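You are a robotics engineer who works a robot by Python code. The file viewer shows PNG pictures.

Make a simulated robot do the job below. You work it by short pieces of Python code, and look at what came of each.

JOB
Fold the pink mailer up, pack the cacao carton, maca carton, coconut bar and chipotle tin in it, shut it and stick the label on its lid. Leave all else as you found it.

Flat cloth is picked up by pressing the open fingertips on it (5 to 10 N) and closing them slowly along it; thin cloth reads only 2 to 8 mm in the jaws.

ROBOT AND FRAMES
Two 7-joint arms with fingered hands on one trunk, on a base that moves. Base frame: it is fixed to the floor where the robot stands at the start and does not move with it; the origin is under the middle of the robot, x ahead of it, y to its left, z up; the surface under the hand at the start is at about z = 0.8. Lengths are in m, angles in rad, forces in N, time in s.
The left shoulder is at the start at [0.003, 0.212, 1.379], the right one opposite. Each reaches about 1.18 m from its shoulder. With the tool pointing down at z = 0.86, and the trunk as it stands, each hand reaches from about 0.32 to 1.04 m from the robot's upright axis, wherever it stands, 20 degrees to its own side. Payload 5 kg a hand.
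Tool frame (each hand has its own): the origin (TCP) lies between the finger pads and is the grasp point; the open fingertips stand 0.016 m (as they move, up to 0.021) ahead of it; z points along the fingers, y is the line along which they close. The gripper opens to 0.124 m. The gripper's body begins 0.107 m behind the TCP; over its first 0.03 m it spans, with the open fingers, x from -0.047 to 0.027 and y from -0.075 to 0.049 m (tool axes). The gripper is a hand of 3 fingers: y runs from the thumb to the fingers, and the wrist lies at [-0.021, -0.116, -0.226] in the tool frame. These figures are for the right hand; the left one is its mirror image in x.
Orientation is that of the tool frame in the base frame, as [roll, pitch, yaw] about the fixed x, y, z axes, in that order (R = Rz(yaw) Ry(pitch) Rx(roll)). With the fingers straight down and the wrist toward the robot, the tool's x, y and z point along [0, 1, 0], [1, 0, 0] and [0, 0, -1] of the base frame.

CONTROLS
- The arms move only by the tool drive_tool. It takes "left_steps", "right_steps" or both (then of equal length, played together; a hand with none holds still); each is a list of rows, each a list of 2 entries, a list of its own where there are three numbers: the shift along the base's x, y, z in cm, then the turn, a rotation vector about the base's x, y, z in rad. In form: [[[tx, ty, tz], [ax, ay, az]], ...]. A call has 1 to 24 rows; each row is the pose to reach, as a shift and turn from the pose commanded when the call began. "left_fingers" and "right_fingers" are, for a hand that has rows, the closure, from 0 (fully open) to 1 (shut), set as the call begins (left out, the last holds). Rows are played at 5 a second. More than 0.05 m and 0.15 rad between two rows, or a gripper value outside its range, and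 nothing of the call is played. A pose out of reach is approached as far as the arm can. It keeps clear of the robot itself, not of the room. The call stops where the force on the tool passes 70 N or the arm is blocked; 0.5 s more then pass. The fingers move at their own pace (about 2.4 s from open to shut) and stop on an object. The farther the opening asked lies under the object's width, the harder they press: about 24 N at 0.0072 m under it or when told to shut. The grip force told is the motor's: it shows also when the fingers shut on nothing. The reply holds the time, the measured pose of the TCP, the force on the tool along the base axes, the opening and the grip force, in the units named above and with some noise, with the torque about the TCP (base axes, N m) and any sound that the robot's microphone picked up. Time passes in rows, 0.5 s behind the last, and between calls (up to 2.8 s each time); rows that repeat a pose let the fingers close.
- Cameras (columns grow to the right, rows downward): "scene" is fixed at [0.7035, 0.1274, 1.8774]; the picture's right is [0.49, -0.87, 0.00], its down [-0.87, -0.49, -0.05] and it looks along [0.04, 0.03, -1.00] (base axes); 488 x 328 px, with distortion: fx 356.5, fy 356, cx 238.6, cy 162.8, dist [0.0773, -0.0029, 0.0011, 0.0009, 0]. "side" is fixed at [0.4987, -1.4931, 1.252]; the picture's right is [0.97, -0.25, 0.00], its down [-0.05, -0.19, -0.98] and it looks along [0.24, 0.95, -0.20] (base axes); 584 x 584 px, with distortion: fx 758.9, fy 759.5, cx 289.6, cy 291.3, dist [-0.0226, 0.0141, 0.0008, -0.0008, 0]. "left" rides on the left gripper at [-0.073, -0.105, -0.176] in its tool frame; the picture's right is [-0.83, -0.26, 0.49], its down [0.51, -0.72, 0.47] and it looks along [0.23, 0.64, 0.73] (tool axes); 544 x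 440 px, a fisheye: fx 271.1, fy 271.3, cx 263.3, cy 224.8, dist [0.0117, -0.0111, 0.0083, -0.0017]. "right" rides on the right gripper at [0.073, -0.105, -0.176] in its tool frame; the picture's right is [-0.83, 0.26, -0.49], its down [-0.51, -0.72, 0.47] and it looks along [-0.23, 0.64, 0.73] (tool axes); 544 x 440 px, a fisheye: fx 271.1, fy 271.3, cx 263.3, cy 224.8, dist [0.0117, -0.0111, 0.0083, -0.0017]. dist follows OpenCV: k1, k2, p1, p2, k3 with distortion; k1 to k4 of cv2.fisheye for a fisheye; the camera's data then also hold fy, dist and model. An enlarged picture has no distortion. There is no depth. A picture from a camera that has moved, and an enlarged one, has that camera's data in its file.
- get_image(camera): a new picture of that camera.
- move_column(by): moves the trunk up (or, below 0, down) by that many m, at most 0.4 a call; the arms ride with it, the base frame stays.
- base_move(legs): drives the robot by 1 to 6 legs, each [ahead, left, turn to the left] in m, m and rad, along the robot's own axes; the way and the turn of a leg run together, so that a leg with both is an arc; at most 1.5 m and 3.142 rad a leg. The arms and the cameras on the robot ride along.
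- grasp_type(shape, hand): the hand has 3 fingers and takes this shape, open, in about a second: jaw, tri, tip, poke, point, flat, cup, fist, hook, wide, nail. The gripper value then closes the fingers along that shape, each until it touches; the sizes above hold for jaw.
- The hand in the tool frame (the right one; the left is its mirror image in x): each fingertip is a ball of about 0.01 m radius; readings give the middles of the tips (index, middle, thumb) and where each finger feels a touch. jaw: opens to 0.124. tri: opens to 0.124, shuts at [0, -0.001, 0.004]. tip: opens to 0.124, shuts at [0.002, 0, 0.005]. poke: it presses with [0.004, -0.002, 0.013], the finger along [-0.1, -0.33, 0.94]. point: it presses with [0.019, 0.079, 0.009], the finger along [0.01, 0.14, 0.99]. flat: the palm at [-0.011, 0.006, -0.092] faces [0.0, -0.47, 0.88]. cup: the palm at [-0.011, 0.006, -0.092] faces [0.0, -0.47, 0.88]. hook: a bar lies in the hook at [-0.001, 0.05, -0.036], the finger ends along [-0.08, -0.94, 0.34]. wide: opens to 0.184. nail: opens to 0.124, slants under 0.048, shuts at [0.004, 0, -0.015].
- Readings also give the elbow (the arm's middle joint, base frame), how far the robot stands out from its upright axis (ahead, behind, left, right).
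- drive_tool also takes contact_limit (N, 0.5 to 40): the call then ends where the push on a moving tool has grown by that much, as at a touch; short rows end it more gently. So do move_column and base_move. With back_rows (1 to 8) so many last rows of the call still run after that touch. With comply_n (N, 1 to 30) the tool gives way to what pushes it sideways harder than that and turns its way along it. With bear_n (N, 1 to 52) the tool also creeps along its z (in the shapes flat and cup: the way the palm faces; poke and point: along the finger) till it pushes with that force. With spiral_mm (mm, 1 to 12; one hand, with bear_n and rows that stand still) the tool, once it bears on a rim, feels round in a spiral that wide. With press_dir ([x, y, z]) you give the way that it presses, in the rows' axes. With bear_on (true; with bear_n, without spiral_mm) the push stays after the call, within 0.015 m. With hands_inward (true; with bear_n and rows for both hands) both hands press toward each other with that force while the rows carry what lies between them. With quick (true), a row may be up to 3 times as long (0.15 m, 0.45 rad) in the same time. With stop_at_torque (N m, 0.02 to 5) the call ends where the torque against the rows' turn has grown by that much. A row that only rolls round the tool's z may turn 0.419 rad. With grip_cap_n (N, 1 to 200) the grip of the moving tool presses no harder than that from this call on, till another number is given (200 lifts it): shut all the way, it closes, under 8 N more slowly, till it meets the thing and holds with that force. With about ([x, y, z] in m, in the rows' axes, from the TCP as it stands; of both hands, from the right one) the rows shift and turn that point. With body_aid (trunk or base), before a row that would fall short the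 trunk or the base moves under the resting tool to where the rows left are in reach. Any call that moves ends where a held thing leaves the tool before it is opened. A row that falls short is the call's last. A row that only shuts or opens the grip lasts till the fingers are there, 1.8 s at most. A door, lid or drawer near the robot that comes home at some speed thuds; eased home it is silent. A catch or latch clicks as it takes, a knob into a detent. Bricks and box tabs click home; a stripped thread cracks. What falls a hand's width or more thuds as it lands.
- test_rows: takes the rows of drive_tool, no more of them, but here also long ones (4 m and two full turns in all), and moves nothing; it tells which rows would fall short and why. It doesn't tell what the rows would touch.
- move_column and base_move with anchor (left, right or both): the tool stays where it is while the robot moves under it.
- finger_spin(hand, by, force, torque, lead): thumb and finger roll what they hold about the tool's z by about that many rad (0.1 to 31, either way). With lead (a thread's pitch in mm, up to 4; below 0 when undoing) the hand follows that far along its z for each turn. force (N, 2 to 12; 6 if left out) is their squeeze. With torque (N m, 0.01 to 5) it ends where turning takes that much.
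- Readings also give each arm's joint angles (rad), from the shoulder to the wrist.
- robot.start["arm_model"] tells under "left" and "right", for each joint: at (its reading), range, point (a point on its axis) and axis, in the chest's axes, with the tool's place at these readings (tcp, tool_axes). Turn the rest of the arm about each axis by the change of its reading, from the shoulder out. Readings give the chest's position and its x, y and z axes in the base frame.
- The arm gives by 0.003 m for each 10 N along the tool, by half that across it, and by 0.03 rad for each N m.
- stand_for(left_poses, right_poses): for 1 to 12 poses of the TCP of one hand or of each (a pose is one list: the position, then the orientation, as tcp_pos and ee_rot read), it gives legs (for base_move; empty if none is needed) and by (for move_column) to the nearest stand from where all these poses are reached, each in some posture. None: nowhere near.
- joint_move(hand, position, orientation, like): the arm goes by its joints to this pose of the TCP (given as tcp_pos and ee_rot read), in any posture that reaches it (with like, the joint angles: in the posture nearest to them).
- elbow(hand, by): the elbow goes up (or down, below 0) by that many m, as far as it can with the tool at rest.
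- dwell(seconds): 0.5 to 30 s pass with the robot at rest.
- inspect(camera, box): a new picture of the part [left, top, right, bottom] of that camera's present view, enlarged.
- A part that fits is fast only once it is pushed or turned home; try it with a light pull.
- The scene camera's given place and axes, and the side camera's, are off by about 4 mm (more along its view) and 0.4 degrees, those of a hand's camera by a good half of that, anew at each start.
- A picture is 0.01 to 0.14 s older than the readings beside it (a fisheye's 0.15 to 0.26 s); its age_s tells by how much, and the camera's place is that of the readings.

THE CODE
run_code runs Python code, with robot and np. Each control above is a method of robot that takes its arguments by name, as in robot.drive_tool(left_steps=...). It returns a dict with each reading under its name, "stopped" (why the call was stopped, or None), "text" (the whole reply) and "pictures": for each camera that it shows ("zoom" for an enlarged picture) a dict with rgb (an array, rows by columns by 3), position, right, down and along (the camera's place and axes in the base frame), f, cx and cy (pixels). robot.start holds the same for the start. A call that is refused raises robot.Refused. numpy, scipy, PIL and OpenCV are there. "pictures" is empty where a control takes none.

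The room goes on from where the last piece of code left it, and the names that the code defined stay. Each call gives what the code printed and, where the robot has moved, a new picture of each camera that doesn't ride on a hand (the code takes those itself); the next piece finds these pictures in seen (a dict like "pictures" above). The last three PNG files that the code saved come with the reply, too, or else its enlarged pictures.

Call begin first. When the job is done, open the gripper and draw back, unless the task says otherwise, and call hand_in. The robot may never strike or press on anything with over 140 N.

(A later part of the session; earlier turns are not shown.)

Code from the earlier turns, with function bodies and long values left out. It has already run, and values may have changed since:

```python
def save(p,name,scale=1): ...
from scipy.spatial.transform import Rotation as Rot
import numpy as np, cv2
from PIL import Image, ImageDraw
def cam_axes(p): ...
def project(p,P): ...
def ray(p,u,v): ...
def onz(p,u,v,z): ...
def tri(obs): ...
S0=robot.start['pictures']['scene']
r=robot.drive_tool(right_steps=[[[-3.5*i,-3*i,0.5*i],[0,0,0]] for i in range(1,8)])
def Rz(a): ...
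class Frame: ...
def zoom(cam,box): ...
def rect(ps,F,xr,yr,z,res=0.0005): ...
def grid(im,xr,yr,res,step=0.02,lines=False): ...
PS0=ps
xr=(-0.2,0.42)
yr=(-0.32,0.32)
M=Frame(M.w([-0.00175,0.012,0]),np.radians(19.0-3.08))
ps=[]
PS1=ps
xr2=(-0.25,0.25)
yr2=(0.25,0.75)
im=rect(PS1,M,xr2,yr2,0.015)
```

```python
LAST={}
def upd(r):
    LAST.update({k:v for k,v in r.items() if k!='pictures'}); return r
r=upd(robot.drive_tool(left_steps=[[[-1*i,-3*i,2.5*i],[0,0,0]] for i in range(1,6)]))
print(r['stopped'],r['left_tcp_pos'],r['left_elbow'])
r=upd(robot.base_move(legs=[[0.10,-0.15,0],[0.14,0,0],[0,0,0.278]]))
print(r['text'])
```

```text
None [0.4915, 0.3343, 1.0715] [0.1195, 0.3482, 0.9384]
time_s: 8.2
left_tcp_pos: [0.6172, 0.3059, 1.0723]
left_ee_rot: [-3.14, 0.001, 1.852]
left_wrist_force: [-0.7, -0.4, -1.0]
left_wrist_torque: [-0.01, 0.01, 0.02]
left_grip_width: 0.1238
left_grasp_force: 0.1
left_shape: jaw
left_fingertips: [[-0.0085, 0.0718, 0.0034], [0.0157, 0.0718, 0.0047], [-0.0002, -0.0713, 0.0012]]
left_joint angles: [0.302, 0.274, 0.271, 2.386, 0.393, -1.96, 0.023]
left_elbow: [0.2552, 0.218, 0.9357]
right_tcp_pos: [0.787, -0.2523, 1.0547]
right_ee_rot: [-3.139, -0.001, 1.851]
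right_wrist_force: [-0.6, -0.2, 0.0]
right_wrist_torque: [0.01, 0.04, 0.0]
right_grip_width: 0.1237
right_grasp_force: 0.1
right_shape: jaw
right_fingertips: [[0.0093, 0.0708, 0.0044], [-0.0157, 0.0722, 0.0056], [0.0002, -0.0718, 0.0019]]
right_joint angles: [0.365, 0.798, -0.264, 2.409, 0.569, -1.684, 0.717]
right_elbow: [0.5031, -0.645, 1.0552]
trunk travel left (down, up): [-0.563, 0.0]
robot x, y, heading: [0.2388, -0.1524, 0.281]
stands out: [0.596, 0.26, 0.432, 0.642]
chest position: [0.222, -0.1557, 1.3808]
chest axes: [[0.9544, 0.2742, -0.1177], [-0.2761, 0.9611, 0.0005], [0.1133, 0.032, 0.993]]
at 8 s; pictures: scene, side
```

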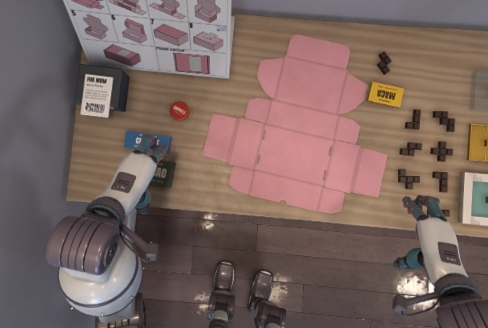

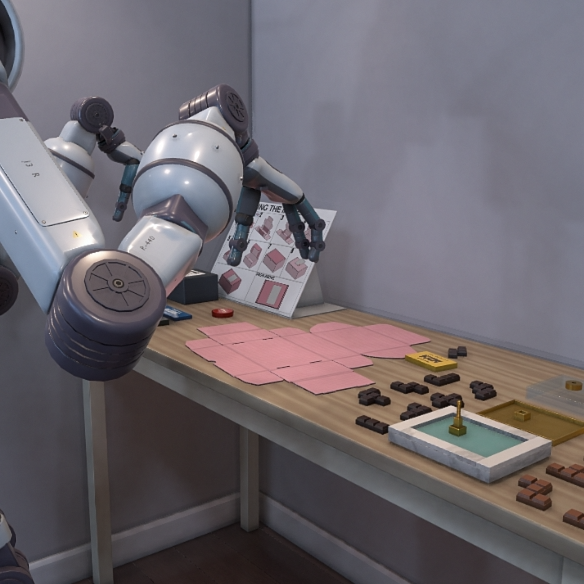

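```python
def unit(v): v=np.asarray(v,float); return v/np.linalg.norm(v)
def meas(h):
    return np.array(LAST[h+'_tcp_pos']), Rot.from_euler('xyz',LAST[h+'_ee_rot']).as_matrix()
CMD={h:meas(h) for h in ['left','right']}
def sync(h=None):
    for k in ([h] if h else ['left','right']): CMD[k]=meas(k)
def ori(z,y,F=None):
    F=F or M
    z=unit(z); y=np.asarray(y,float); y=unit(y-z*(y@z)); x=np.cross(y,z)
    return F.R@np.stack([x,y,z],1)
def down(yaw=0,pitch=0,roll=0,F=None):
    # yaw(deg): heading of tool y in frame F ; pitch>0: fingers lean forward (toward +y tool heading); roll>0: fingertips swing to the left of heading
    F=F or M
    R0=np.array([[0,1,0],[1,0,0],[0,0,-1.]])
    return F.R@Rz(np.radians(yaw))@Rot.from_rotvec([np.radians(roll),0,0]).as_matrix()@Rot.from_rotvec([0,-np.radians(pitch),0]).as_matrix()@R0
def ang(Ra,Rb): return np.linalg.norm(Rot.from_matrix(Rb@Ra.T).as_rotvec())
def interp(a,b,t):
    return a[0]+(b[0]-a[0])*t, Rot.from_rotvec(Rot.from_matrix(b[1]@a[1].T).as_rotvec()*t).as_matrix()@a[1]
def rows_of(h,poses):
    p0,R0=CMD[h]
    return [[[float(x) for x in (p-p0)*100],[float(x) for x in Rot.from_matrix(R@R0.T).as_rotvec()]] for p,R in poses]
def state(hs=('left','right')):
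    for h in hs:
        p,R=meas(h)
        print(h,'M',(M.l(p)*1000).round(1),'err',(M.lv(p-CMD[h][0])*1000).round(1),'%.3f'%ang(R,CMD[h][1]),'F',M.lv(LAST[h+'_wrist_force']).round(1),'w',LAST[h+'_grip_width'],'g',LAST[h+'_grasp_force'],'q',np.round(LAST[h+'_joint angles'],2))
def extra(r):
    std=('time_s','left_tcp','left_ee','left_wrist','left_grip_w','left_grasp_f','left_shape','left_fingertips','left_joint','left_elbow','right_tcp','right_ee','right_wrist','right_grip_w','right_grasp_f','right_shape','right_fingertips','right_joint','right_elbow','trunk','robot x','stands out','chest','right joints allow','left joints allow')
    for l in r['text'].split('\n'):
        if l.strip() and not l.startswith(std): print('  >',l)
def go(left=None,right=None,lf=None,rf=None,step=0.03,astep=0.12,hold=0,verbose=True,**kw):
    W={}
    for h,w in (('left',left),('right',right)):
        if w is None: continue
        if isinstance(w,tuple): w=[w]
        W[h]=[(np.asarray(p,float) if p is not None else CMD[h][0], R if R is not None else CMD[h][1]) for p,R in w]
    n=max(len(w) for w in W.values())
    for h in W: W[h]=W[h]+[W[h][-1]]*(n-len(W[h]))
    P={h:[] for h in W}; prev={h:CMD[h] for h in W}
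    for i in range(n):
        k=max(max(int(np.ceil(np.linalg.norm(W[h][i][0]-prev[h][0])/step-1e-6)),int(np.ceil(ang(prev[h][1],W[h][i][1])/astep-1e-6)),1) for h in W)
        for h in W:
            P[h]+=[interp(prev[h],W[h][i],(j+1)/k) for j in range(k)]; prev[h]=W[h][i]
    for h in W: P[h]+=[P[h][-1]]*hold
    N=len(next(iter(P.values()))); i=0
    while i<N:
        j=min(N,i+24)
        while j>i+1 and any(ang(CMD[h][1],P[h][k][1])>2.9 for h in W for k in range(i,j)): j-=1
        a=dict(kw)
        for h in W: a[h+'_steps']=rows_of(h,P[h][i:j])
        if lf is not None and 'left' in W: a['left_fingers']=lf
        if rf is not None and 'right' in W: a['right_fingers']=rf
        r=upd(robot.drive_tool(**a))
        if verbose: extra(r)
        if r['stopped']:
            for h in W: sync(h)
            break
        for h in W:
            CMD[h]=P[h][j-1]
            if 'bear_n' in kw or 'comply_n' in kw or 'short' in r['text']: sync(h)
        i=j
    if verbose: state(tuple(W))
    return r
def mm(x,y,z): return M.w(np.array([x,y,z])/1000.)
def shape(h,s):
    r=upd(robot.grasp_type(shape=s,hand=h)); extra(r); print(h,s,r[h+'_fingertips'],r[h+'_grip_width'])
def look(cam,P,half,name=None,scale=1.5):
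    p=robot.start['pictures'][cam] if cam in('scene','side') else robot.get_image(camera=cam)['pictures'][cam]
    u,v=project(p,P)[0]; H,W=p['rgb'].shape[:2]
    hu=half*W/max(W,H); hv=half*H/max(W,H)
    u=np.clip(u,hu,W-hu); v=np.clip(v,hv,H-hv)
    z=zoom(cam,[u-hu,v-hv,u+hu,v+hv])
    if name: save(z,name,scale)
    return z
r=go(right=(mm(0,-50,130),down(-25)))
shape('right','nail')
look('side',mm(0,-50,190),75,'a.png')
for c in [0.5,0.62,0.7,0.8,0.9,1.0]:
    r=go(right=(None,None),rf=c,hold=2,verbose=False); print(c,r['right_grip_width'],r['right_fingertips'])
    if c==0.8: look('side',mm(0,-50,160),50,'b.png')
look('side',mm(0,-50,160),50,'c.png')
```

```text
right M [ -1.1 -49.5 131. ] err [-1.1  0.5  1. ] 0.006 F [ 0.1 -0.  -0.6] w 0.1237 g 0.1 q [ 0.61  0.28 -0.7   1.89 -0.06 -1.79  1.07]
right nail [[-0.0004, 0.071, 0.0031], [-0.0134, -0.0054, -0.0549], [0.0002, -0.0718, 0.0019]] 0.1163
0.5 0.0618 [[0.0015, 0.04, -0.0036], [-0.0128, -0.0046, -0.0574], [0.0015, -0.0422, -0.0047]]
0.62 0.0477 [[0.0029, 0.0332, -0.0143], [-0.0128, -0.0046, -0.0574], [0.0031, -0.0342, -0.0172]]
0.7 0.0373 [[0.0047, 0.0292, -0.0149], [-0.0128, -0.0046, -0.0574], [0.0034, -0.0288, -0.0158]]
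0.8 0.0248 [[0.005, 0.0226, -0.0149], [-0.0128, -0.0046, -0.0574], [0.0033, -0.0226, -0.0167]]
0.9 0.0118 [[0.0056, 0.0167, -0.0137], [-0.0128, -0.0046, -0.0574], [0.0027, -0.0172, -0.0165]]
1.0 0.0 [[0.0072, 0.0058, -0.014], [-0.0132, -0.0054, -0.0641], [0.0028, -0.0097, -0.0166]]
at 23 s; pictures: scene, side, a.png, b.png, c.png
```

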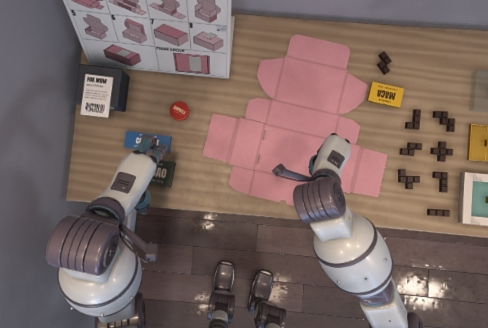

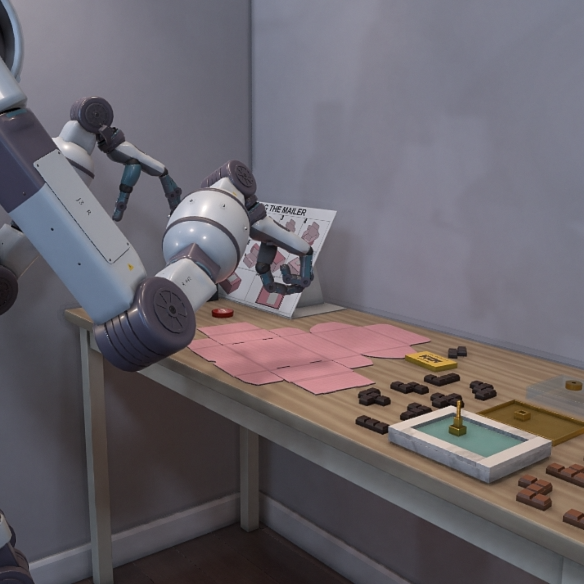

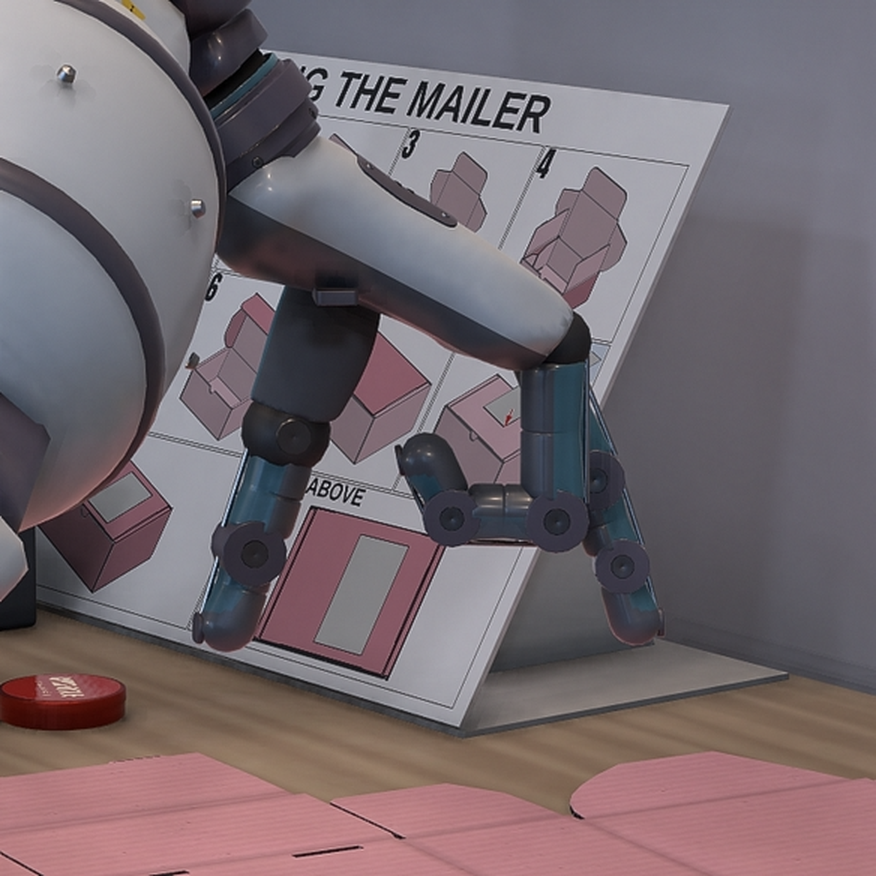

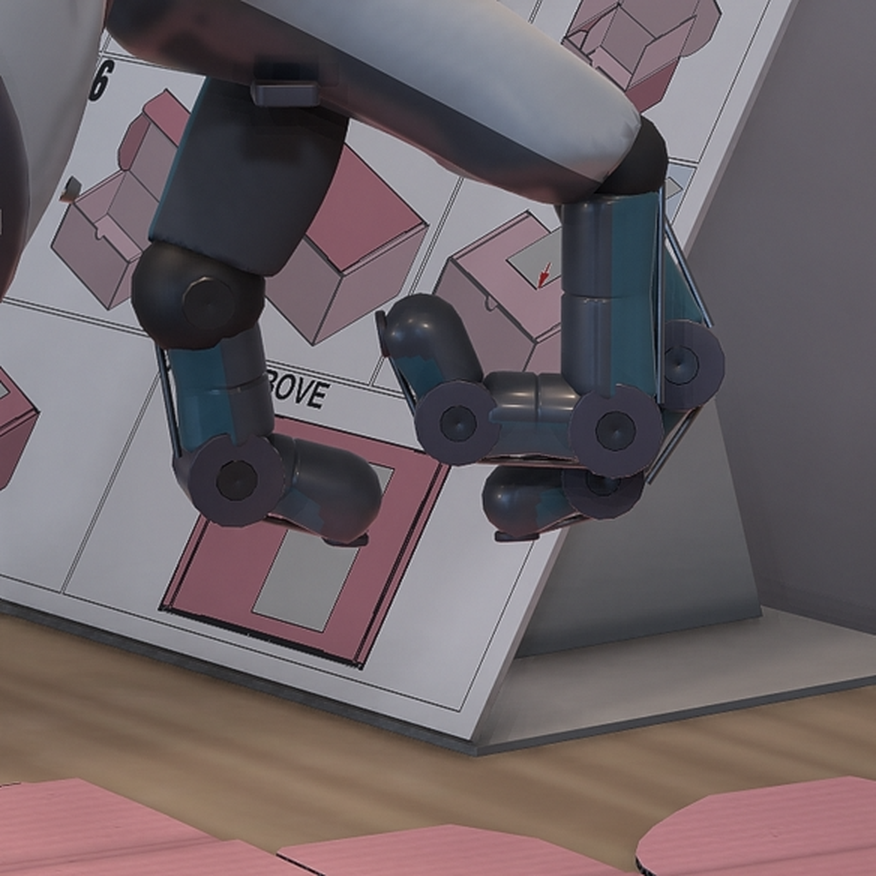

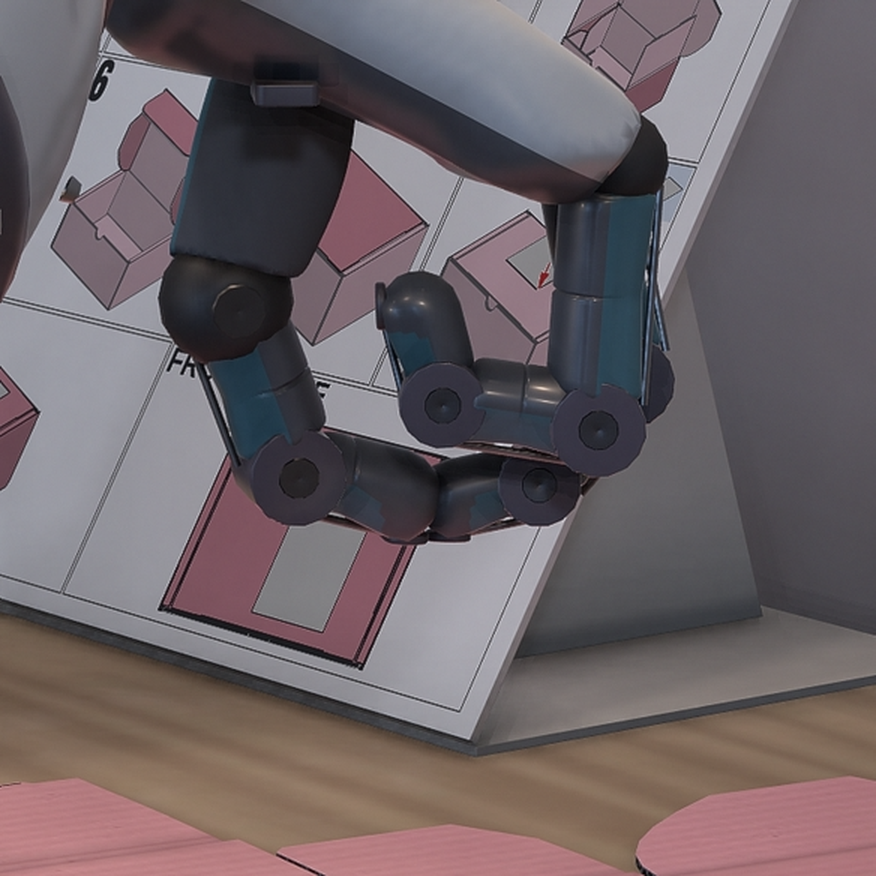

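```python
def tipw(h,i):
    p,R=meas(h); return p+R@np.array(LAST[h+'_fingertips'][i])
def sheet(ims,name,cols=3):
    ims=[np.asarray(i['rgb'] if isinstance(i,dict) else i).astype(np.uint8) for i in ims]
    H=max(i.shape[0] for i in ims); W=max(i.shape[1] for i in ims); rows=(len(ims)+cols-1)//cols
    o=np.zeros((rows*H,cols*W,3),np.uint8)
    for k,i in enumerate(ims): o[(k//cols)*H:(k//cols)*H+i.shape[0],(k%cols)*W:(k%cols)*W+i.shape[1]]=i
    Image.fromarray(o).save(name)
def tooloverlay(z,h,x=0,step=0.02):
    I=Image.fromarray(np.asarray(z['rgb']).astype(np.uint8)); d=ImageDraw.Draw(I); p,R=meas(h)
    for y in np.arange(-0.16,0.161,step):
        for zz in np.arange(-0.2,0.041,step):
            u,v=project(z,p+R@np.array([x,y,zz]))[0]; c=(255,255,0) if abs(y)<1e-6 or abs(zz)<1e-6 else (0,255,255)
            d.ellipse([u-1.5,v-1.5,u+1.5,v+1.5],fill=c)
    return np.array(I)
go(right=(None,None),rf=0.7,hold=2,verbose=False)
save(look('side',(tipw('right',0)+tipw('right',2))/2,25),'b.png',1.8)
ims=[]
go(right=(None,None),rf=0,hold=2,verbose=False)
for s,c in [('poke',0),('point',0),('flat',0),('hook',0),('jaw',1),('tip',1)]:
    shape('right',s)
    if c: r=go(right=(None,None),rf=c,hold=2,verbose=False); print(r['right_fingertips'])
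    ims.append(tooloverlay(look('side',mm(0,-50,190),75),'right'))
sheet(ims,'a.png')
```

```text
right poke [[0.0037, 0.0058, 0.0049], [-0.0126, -0.0037, -0.0508], [0.0189, -0.0009, -0.0433]] 0.0
right point [[0.0191, 0.0793, -0.0008], [-0.0136, -0.007, -0.0656], [0.0238, 0.0402, -0.0338]] 0.0
right flat [[0.0161, 0.1177, -0.0286], [-0.015, 0.1235, -0.0164], [0.0536, 0.0686, -0.0598]] 0.0
right hook [[0.0126, 0.0449, -0.0173], [-0.0133, 0.0509, -0.0082], [0.0626, 0.06, -0.0529]] 0.0402
right jaw [[0.0088, 0.0691, 0.0044], [-0.0141, 0.0671, 0.0042], [0.0102, -0.0656, 0.0047]] 0.114
[[0.01, 0.0057, 0.0052], [-0.0161, 0.0018, 0.0032], [0.0002, -0.0066, 0.0033]]
right tip [[0.0004, 0.0684, 0.0036], [-0.0123, -0.0041, -0.0574], [-0.0006, -0.0631, 0.0051]] 0.1157
[[-0.0002, 0.0628, 0.0048], [-0.0123, -0.0041, -0.0574], [0.0005, -0.0362, 0.0046]]
at 50 s; pictures: scene, side, b.png, a.png
```

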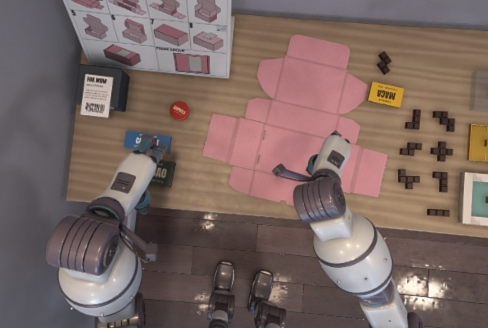

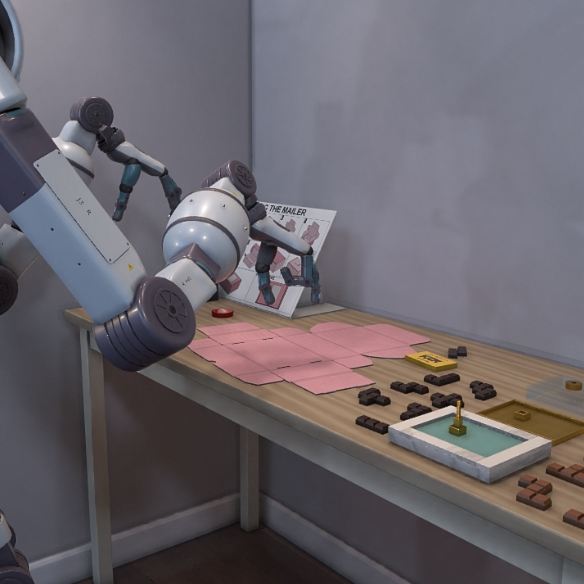

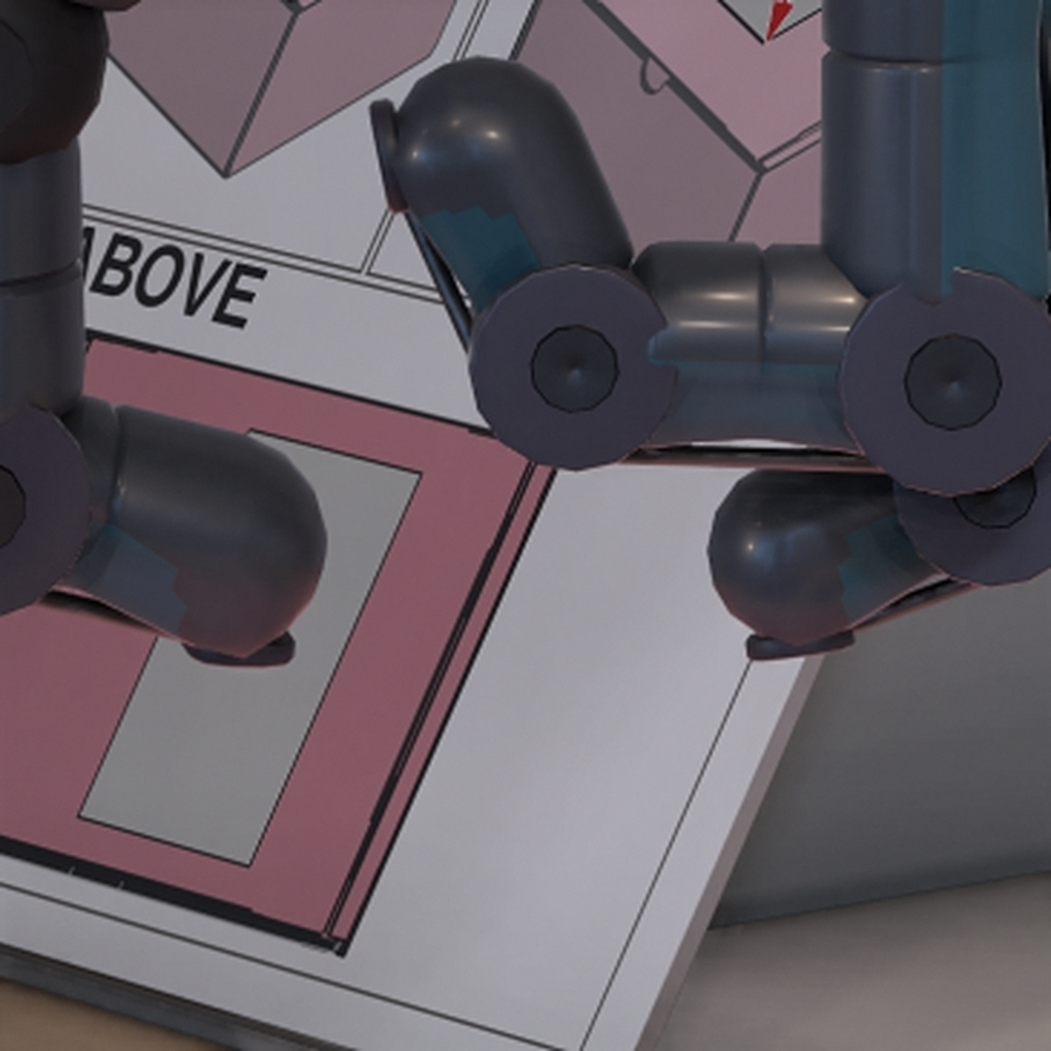

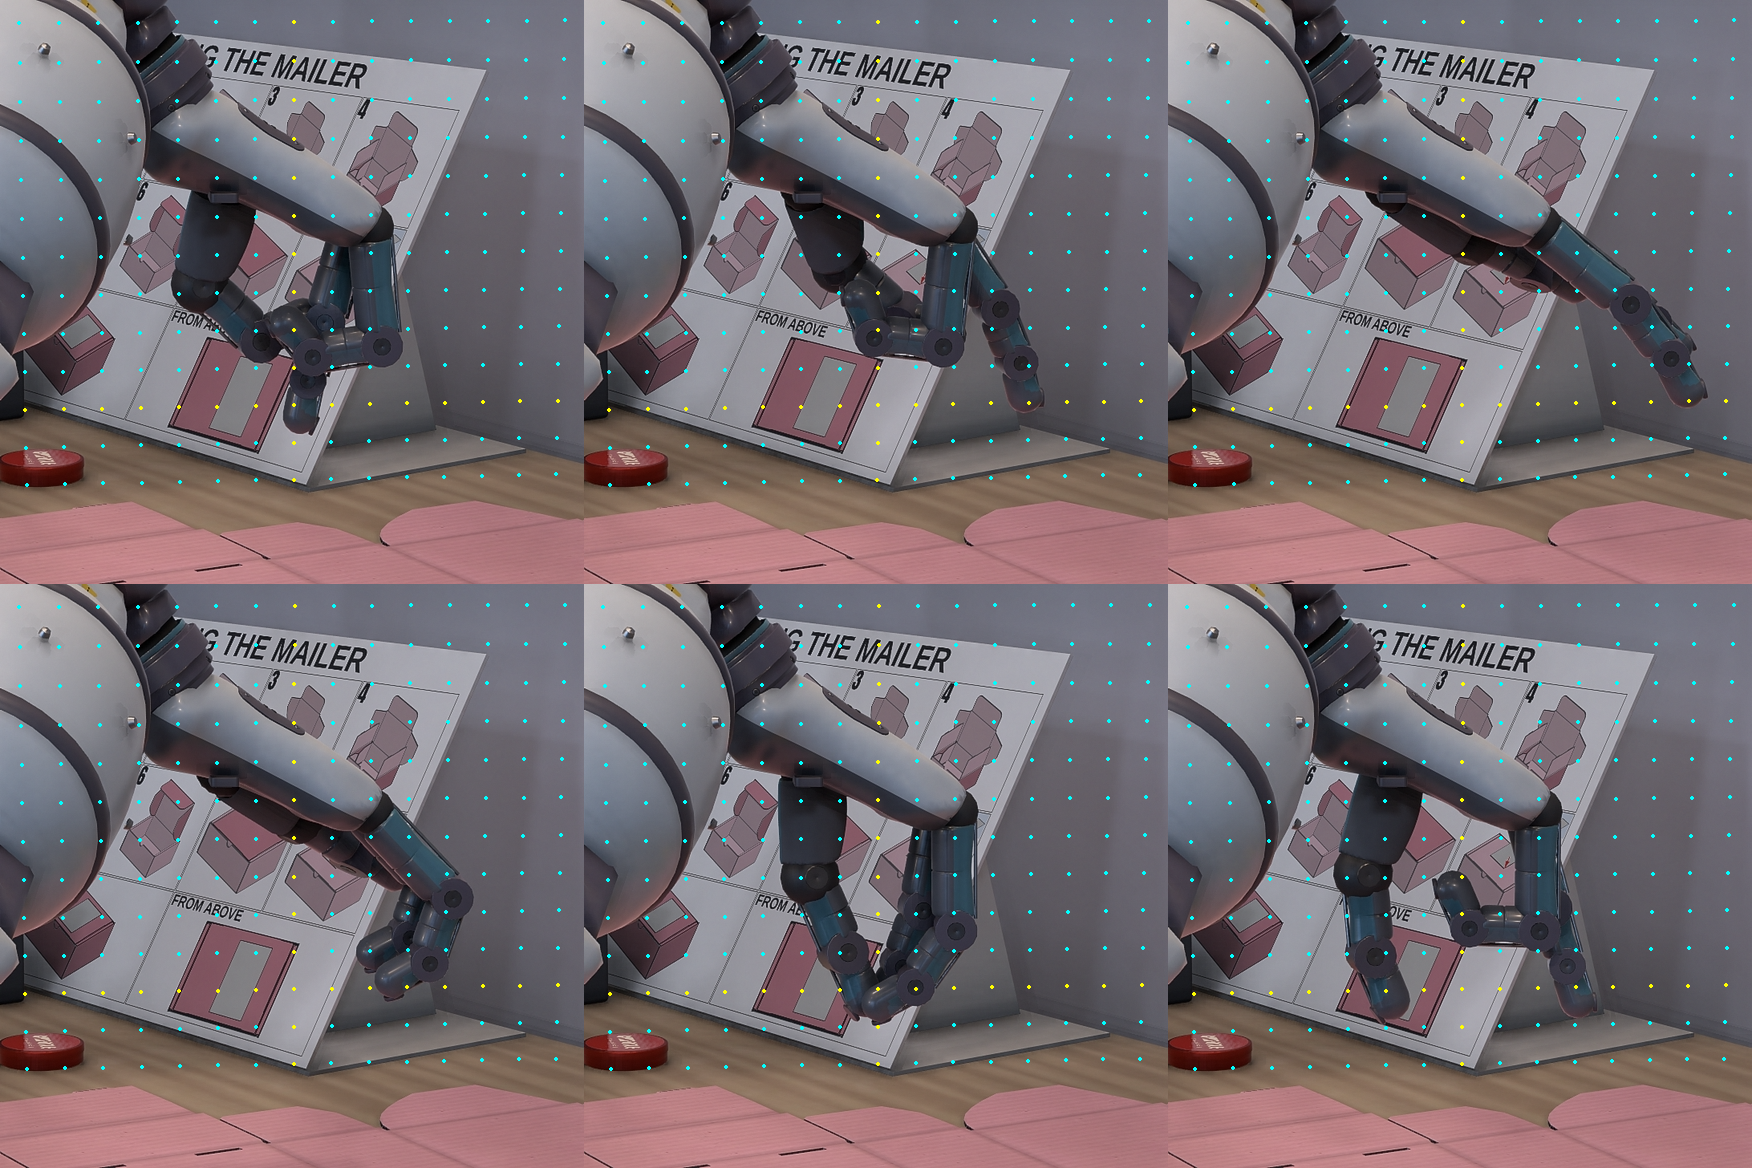

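```python
AM=robot.start['arm_model']
def fk(h,q,chest=None):
    m=AM[h]; R=np.eye(3); t=np.zeros(3); pts=[]; axs=[]
    for i in range(7):
        p=np.array(m['point'][i]); a=np.array(m['axis'][i]); pts.append(R@p+t); axs.append(R@a)
        Ri=Rot.from_rotvec(a/np.linalg.norm(a)*(q[i]-m['at'][i])).as_matrix()
        t=R@(p-Ri@p)+t; R=R@Ri
    tcp=R@np.array(m['tcp'])+t; T=R@np.array(m['tool_axes']).T
    c,C=chest if chest else (np.array(LAST['chest position']),np.array(LAST['chest axes']).T)
    return C@tcp+c, C@T, np.array(pts)@C.T+c, np.array(axs)@C.T
for h in ['left','right']:
    p,R,pts,axs=fk(h,LAST[h+'_joint angles']); print(p-meas(h)[0],ang(R,meas(h)[1]),(M.l(pts)*1000).round(0)[[1,3,4,5,6]].tolist(), meas(h)[1].T@axs[6])
def arm(h):
    p,R,pts,axs=fk(h,LAST[h+'_joint angles']); print(h,'elbow',(M.l(pts[3])*1000).round(0),'wrist',(M.l(pts[5])*1000).round(0))
def test(left=None,right=None):
    a={}
    for h,w in (('left',left),('right',right)):
        if w is None: continue
        if isinstance(w,tuple): w=[w]
        a[h+'_steps']=rows_of(h,w)
    r=robot.test_rows(**a); print(r['text']); return r
go(right=(None,None),rf=0,hold=2,verbose=False)
shape('right','nail'); ims=[]
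for c in [0.45,0.52,0.55,0.58,0.61,0.65]:
    r=go(right=(None,None),rf=c,hold=5,verbose=False); print(c,r['right_grip_width'],r['right_fingertips'])
    ims.append(look('side',(tipw('right',0)+tipw('right',2))/2+[0,0,0.008],30))
sheet(ims,'a.png')
test(left=[(mm(20,105,150),down(-90)),(mm(20,105,15),down(-90))])
```

```text
[-0.0007  0.0003  0.0008] 0.00242868284884763 [[-638.0, 218.0, 579.0], [-520.0, 356.0, 135.0], [-419.0, 367.0, 240.0], [-265.0, 362.0, 498.0], [-232.0, 361.0, 454.0]] [ 0.0021 -0.6017 -0.7987]
[ 0.0018 -0.0001  0.0004] 0.0026671676954500463 [[-637.0, -206.0, 579.0], [-392.0, -314.0, 181.0], [-286.0, -221.0, 219.0], [-112.0, -19.0, 357.0], [-82.0, -33.0, 313.0]] [-0.0014  0.6032  0.7975]
right nail [[-0.0001, 0.0712, 0.0032], [-0.0123, -0.0041, -0.0574], [0.0, -0.0732, 0.0028]] 0.1111
0.45 0.0692 [[0.0008, 0.0435, 0.001], [-0.0129, -0.0044, -0.0563], [-0.0011, -0.0432, 0.0009]]
0.52 0.0599 [[0.0012, 0.0382, -0.0046], [-0.0129, -0.0034, -0.0569], [0.0007, -0.0398, -0.0074]]
0.55 0.0551 [[0.0016, 0.0381, -0.009], [-0.0129, -0.0034, -0.0569], [0.0011, -0.0393, -0.0103]]
0.58 0.0521 [[0.0013, 0.0364, -0.0113], [-0.0129, -0.0034, -0.0569], [0.0021, -0.0364, -0.0125]]
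0.61 0.0487 [[0.0029, 0.0335, -0.0147], [-0.0129, -0.0034, -0.0569], [0.0019, -0.0352, -0.0169]]
0.65 0.044 [[0.0037, 0.0318, -0.0148], [-0.012, -0.0043, -0.0569], [0.0024, -0.0341, -0.016]]
every row is in reach
left fingertips at the last pose, as now bent (base frame): [[0.856, 0.056, 0.811], [0.881, 0.062, 0.81], [0.826, 0.196, 0.813]]
at 70 s; pictures: scene, side, a.png
```

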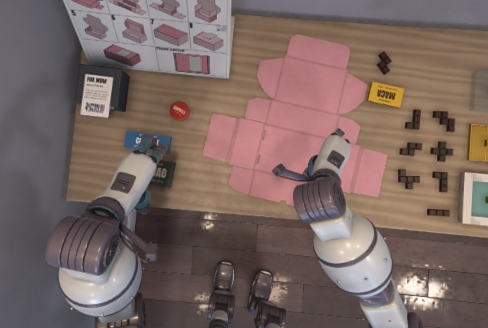

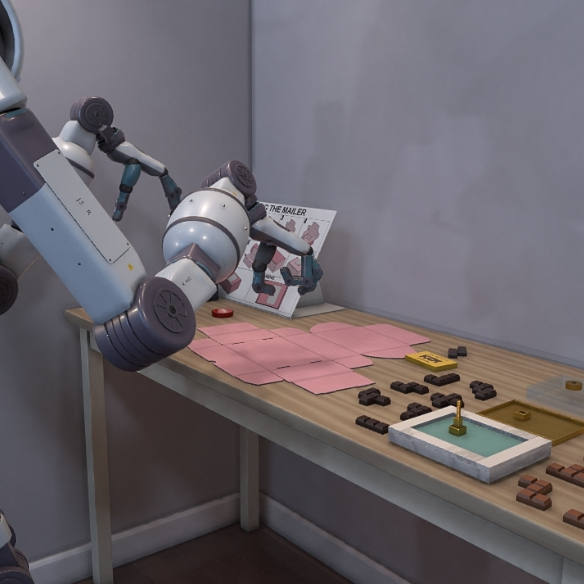

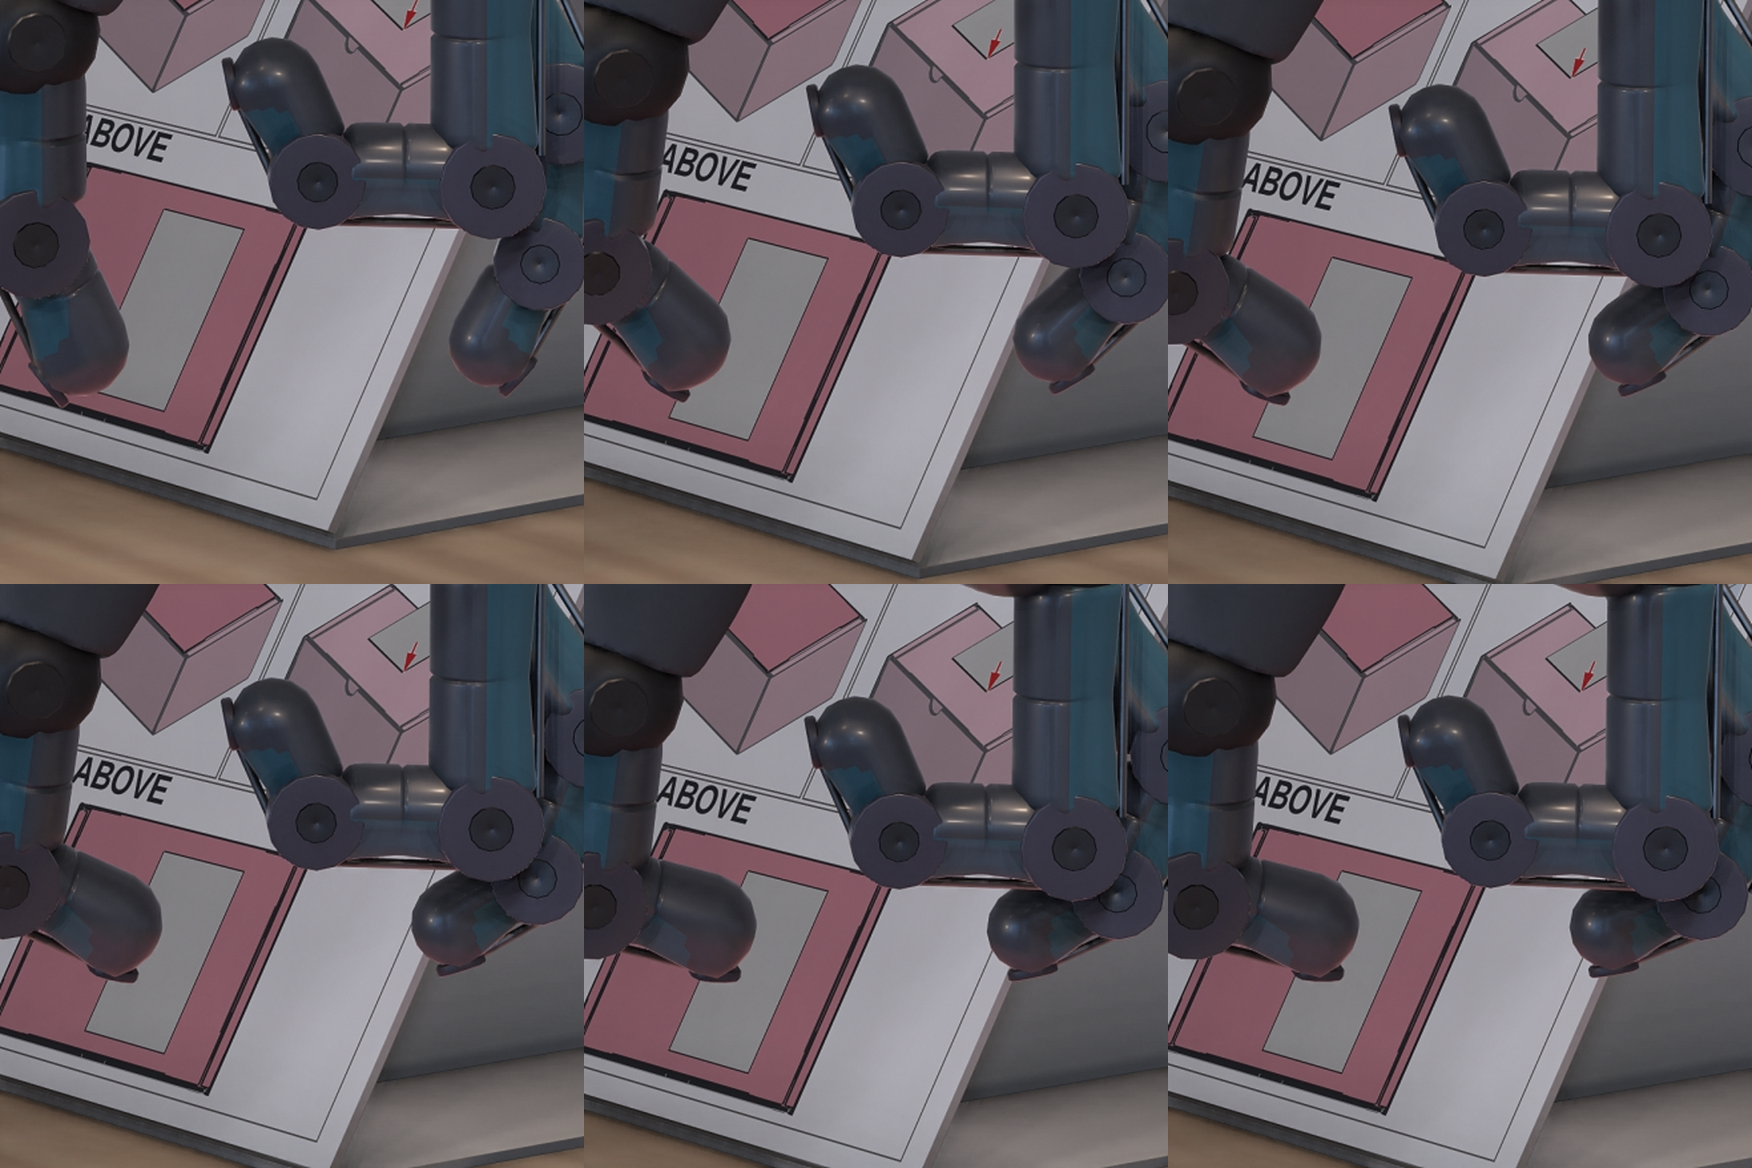

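```python
def at(R,pt,target): return (np.asarray(target)-R@np.asarray(pt),R)
def tips(h):
    print(h,'tips M',[(M.l(tipw(h,i))*1000).round(1).tolist() for i in range(3)])
R=down(0,5)
go(right=(None,None),rf=0.54,hold=4,verbose=False)
TH=np.array(LAST['right_fingertips'][2]); print(TH)
go(right=[at(R,TH,mm(-168,-55,120)),at(R,TH,mm(-168,-55,40))]); arm('right')
go(left=[(mm(25,170,200),down(-60)),(mm(25,105,120),down(-90)),(mm(25,105,35),down(-90))]); arm('left')
r=go(left=(mm(25,105,5),down(-90)),step=0.003,contact_limit=3); tips('left')
print(r['text'])
```

```text
[ 0.002  -0.0387 -0.0092]
right M [-127.9  -56.5   34.3] err [0.7 0.5 0.1] 0.005 F [ 0.3  0.8 -0.2] w 0.0565 g 0.1 q [ 0.34  0.54 -0.83  2.11 -0.06 -1.39  0.96]
right elbow [-521. -428.  170.] wrist [-263.  -76.  249.]
left M [ 24.9 106.5  35.3] err [-0.1  1.5  0.3] 0.004 F [ 0.1  0.6 -0.2] w 0.1238 g 0.1 q [ 0.66  0.3  -0.41  1.38  1.07 -1.55 -1.19]
left elbow [-373.  348.  201.] wrist [ 48. 223. 262.]
  > left_touch: [-, [0.0108, 0.0743, 0.0161], -]
  > stopped in row 8 (left hand): the force on the tool changed by as much as was asked; the commanded pose now lies on the row's line, as far along as the tool got
left M [ 23.8 104.9  19.4] err [0. 0. 0.] 0.000 F [-0.9 -0.2  1.5] w 0.1238 g 0.1 q [ 0.65  0.3  -0.41  1.35  1.07 -1.53 -1.22]
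left tips M [[14.8, 33.2, 16.2], [38.6, 32.4, 14.6], [24.0, 176.2, 18.0]]
time_s: 79.3
left_tcp_pos: [0.8488, 0.128, 0.8194]
left_ee_rot: [3.139, -0.001, 0.271]
left_wrist_force: [-0.8, -0.4, 1.5]
left_wrist_torque: [-0.05, -0.01, -0.03]
left_grip_width: 0.1238
left_grasp_force: 0.1
left_shape: jaw
left_fingertips: [[-0.0085, 0.0718, 0.0034], [0.0153, 0.0724, 0.005], [-0.0002, -0.0713, 0.0012]]
left_touch: [-, [0.0108, 0.0743, 0.0161], -]
left_joint angles: [0.649, 0.298, -0.412, 1.354, 1.072, -1.527, -1.215]
left_elbow: [0.396, 0.2489, 0.9973]
right_tcp_pos: [0.7474, -0.0697, 0.8329]
right_ee_rot: [3.051, 0.003, 1.846]
right_wrist_force: [-0.5, -0.2, -0.1]
right_wrist_torque: [-0.02, -0.01, 0.0]
right_grip_width: 0.0565
right_grasp_force: 0.1
right_shape: nail
right_fingertips: [[0.0021, 0.0375, -0.0078], [-0.012, -0.0043, -0.0569], [0.002, -0.0387, -0.0092]]
right_joint angles: [0.339, 0.538, -0.824, 2.115, -0.063, -1.391, 0.96]
right_elbow: [0.472, -0.5331, 0.9702]
left joints allow a turn about the tool's z of: [2.269, -1.92]
trunk travel left (down, up): [-0.563, 0.0]
robot x, y, heading: [0.2388, -0.1523, 0.283]
stands out: [0.738, 0.26, 0.425, 0.526]
chest position: [0.2214, -0.1541, 1.3814]
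chest axes: [[0.9542, 0.2745, -0.1186], [-0.2765, 0.961, 0.0], [0.114, 0.0328, 0.9929]]
stopped in row 8 (left hand): the force on the tool changed by as much as was asked; the commanded pose now lies on the row's line, as far along as the tool got
at 79 s; pictures: scene, side
```

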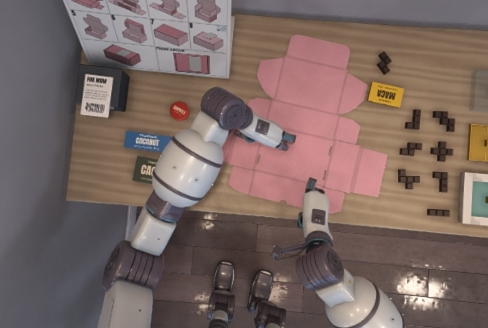

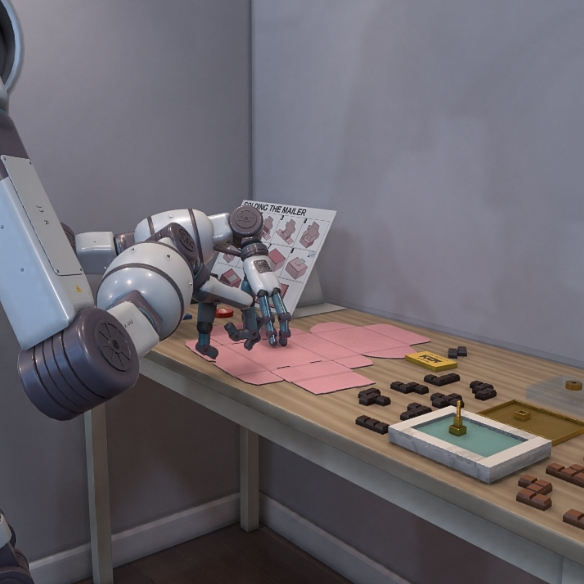

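```python
r=go(left=(None,None),hold=7,bear_n=14,bear_on=True); tips('left')
go(right=at(R,TH,mm(-166,-55,22)))
r=go(right=at(R,TH,mm(-166,-55,6)),step=0.002,contact_limit=2.5); tips('right')
def rz(h,P,half,name=None,scale=1.5): return look(h,P,half,name,scale)
rz('right',tipw('right',2),50,'a.png'); look('side',tipw('right',2),25,'b.png')
save(robot.get_image(camera='left')['pictures']['left'],'c.png',1.5)
```

```text
> left_mean force: [-1.85, 2.28, 11.81]
  > left_still pressing with: 14
  > left_touch: [-, [0.0104, 0.0742, 0.0164], [-0.0004, -0.0736, 0.0115]]
  > right_mean force: [-0.04, -0.03, 0.13]
left M [ 24.5 103.4  17.2] err [0. 0. 0.] 0.000 F [-2.3  4.4 14.8] w 0.1236 g 0.0 q [ 0.64  0.3  -0.4   1.35  1.09 -1.52 -1.24]
left tips M [[15.5, 31.6, 15.6], [38.5, 33.0, 14.0], [24.8, 176.6, 13.3]]
  > left_still pressing with: 14
  > left_touch: [-, [0.0102, 0.0729, 0.0159], [-0.0001, -0.0733, 0.0118]]
right M [-125.8  -56.2   17.5] err [0.9 0.8 1.3] 0.005 F [ 0.5 -0.2 -1. ] w 0.0565 g 0.0 q [ 0.33  0.53 -0.83  2.08 -0.08 -1.36  0.97]
  > left_still pressing with: 14
  > left_touch: [-, [0.011, 0.0762, 0.0163], [-0.0001, -0.0727, 0.0119]]
  > stopped in row 8 (right hand): the force on the tool changed by as much as was asked; the commanded pose now lies on the row's line, as far along as the tool got
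right M [-125.9  -57.4    7.1] err [0. 0. 0.] 0.000 F [-0.1  0.   0. ] w 0.0565 g 0.0 q [ 0.32  0.53 -0.83  2.06 -0.09 -1.33  0.97]
right tips M [[-89.3, -55.4, 18.3], [-135.4, -69.2, 63.4], [-165.5, -55.9, 12.3]]
at 84 s; pictures: scene, side, a.png, b.png, c.png
```

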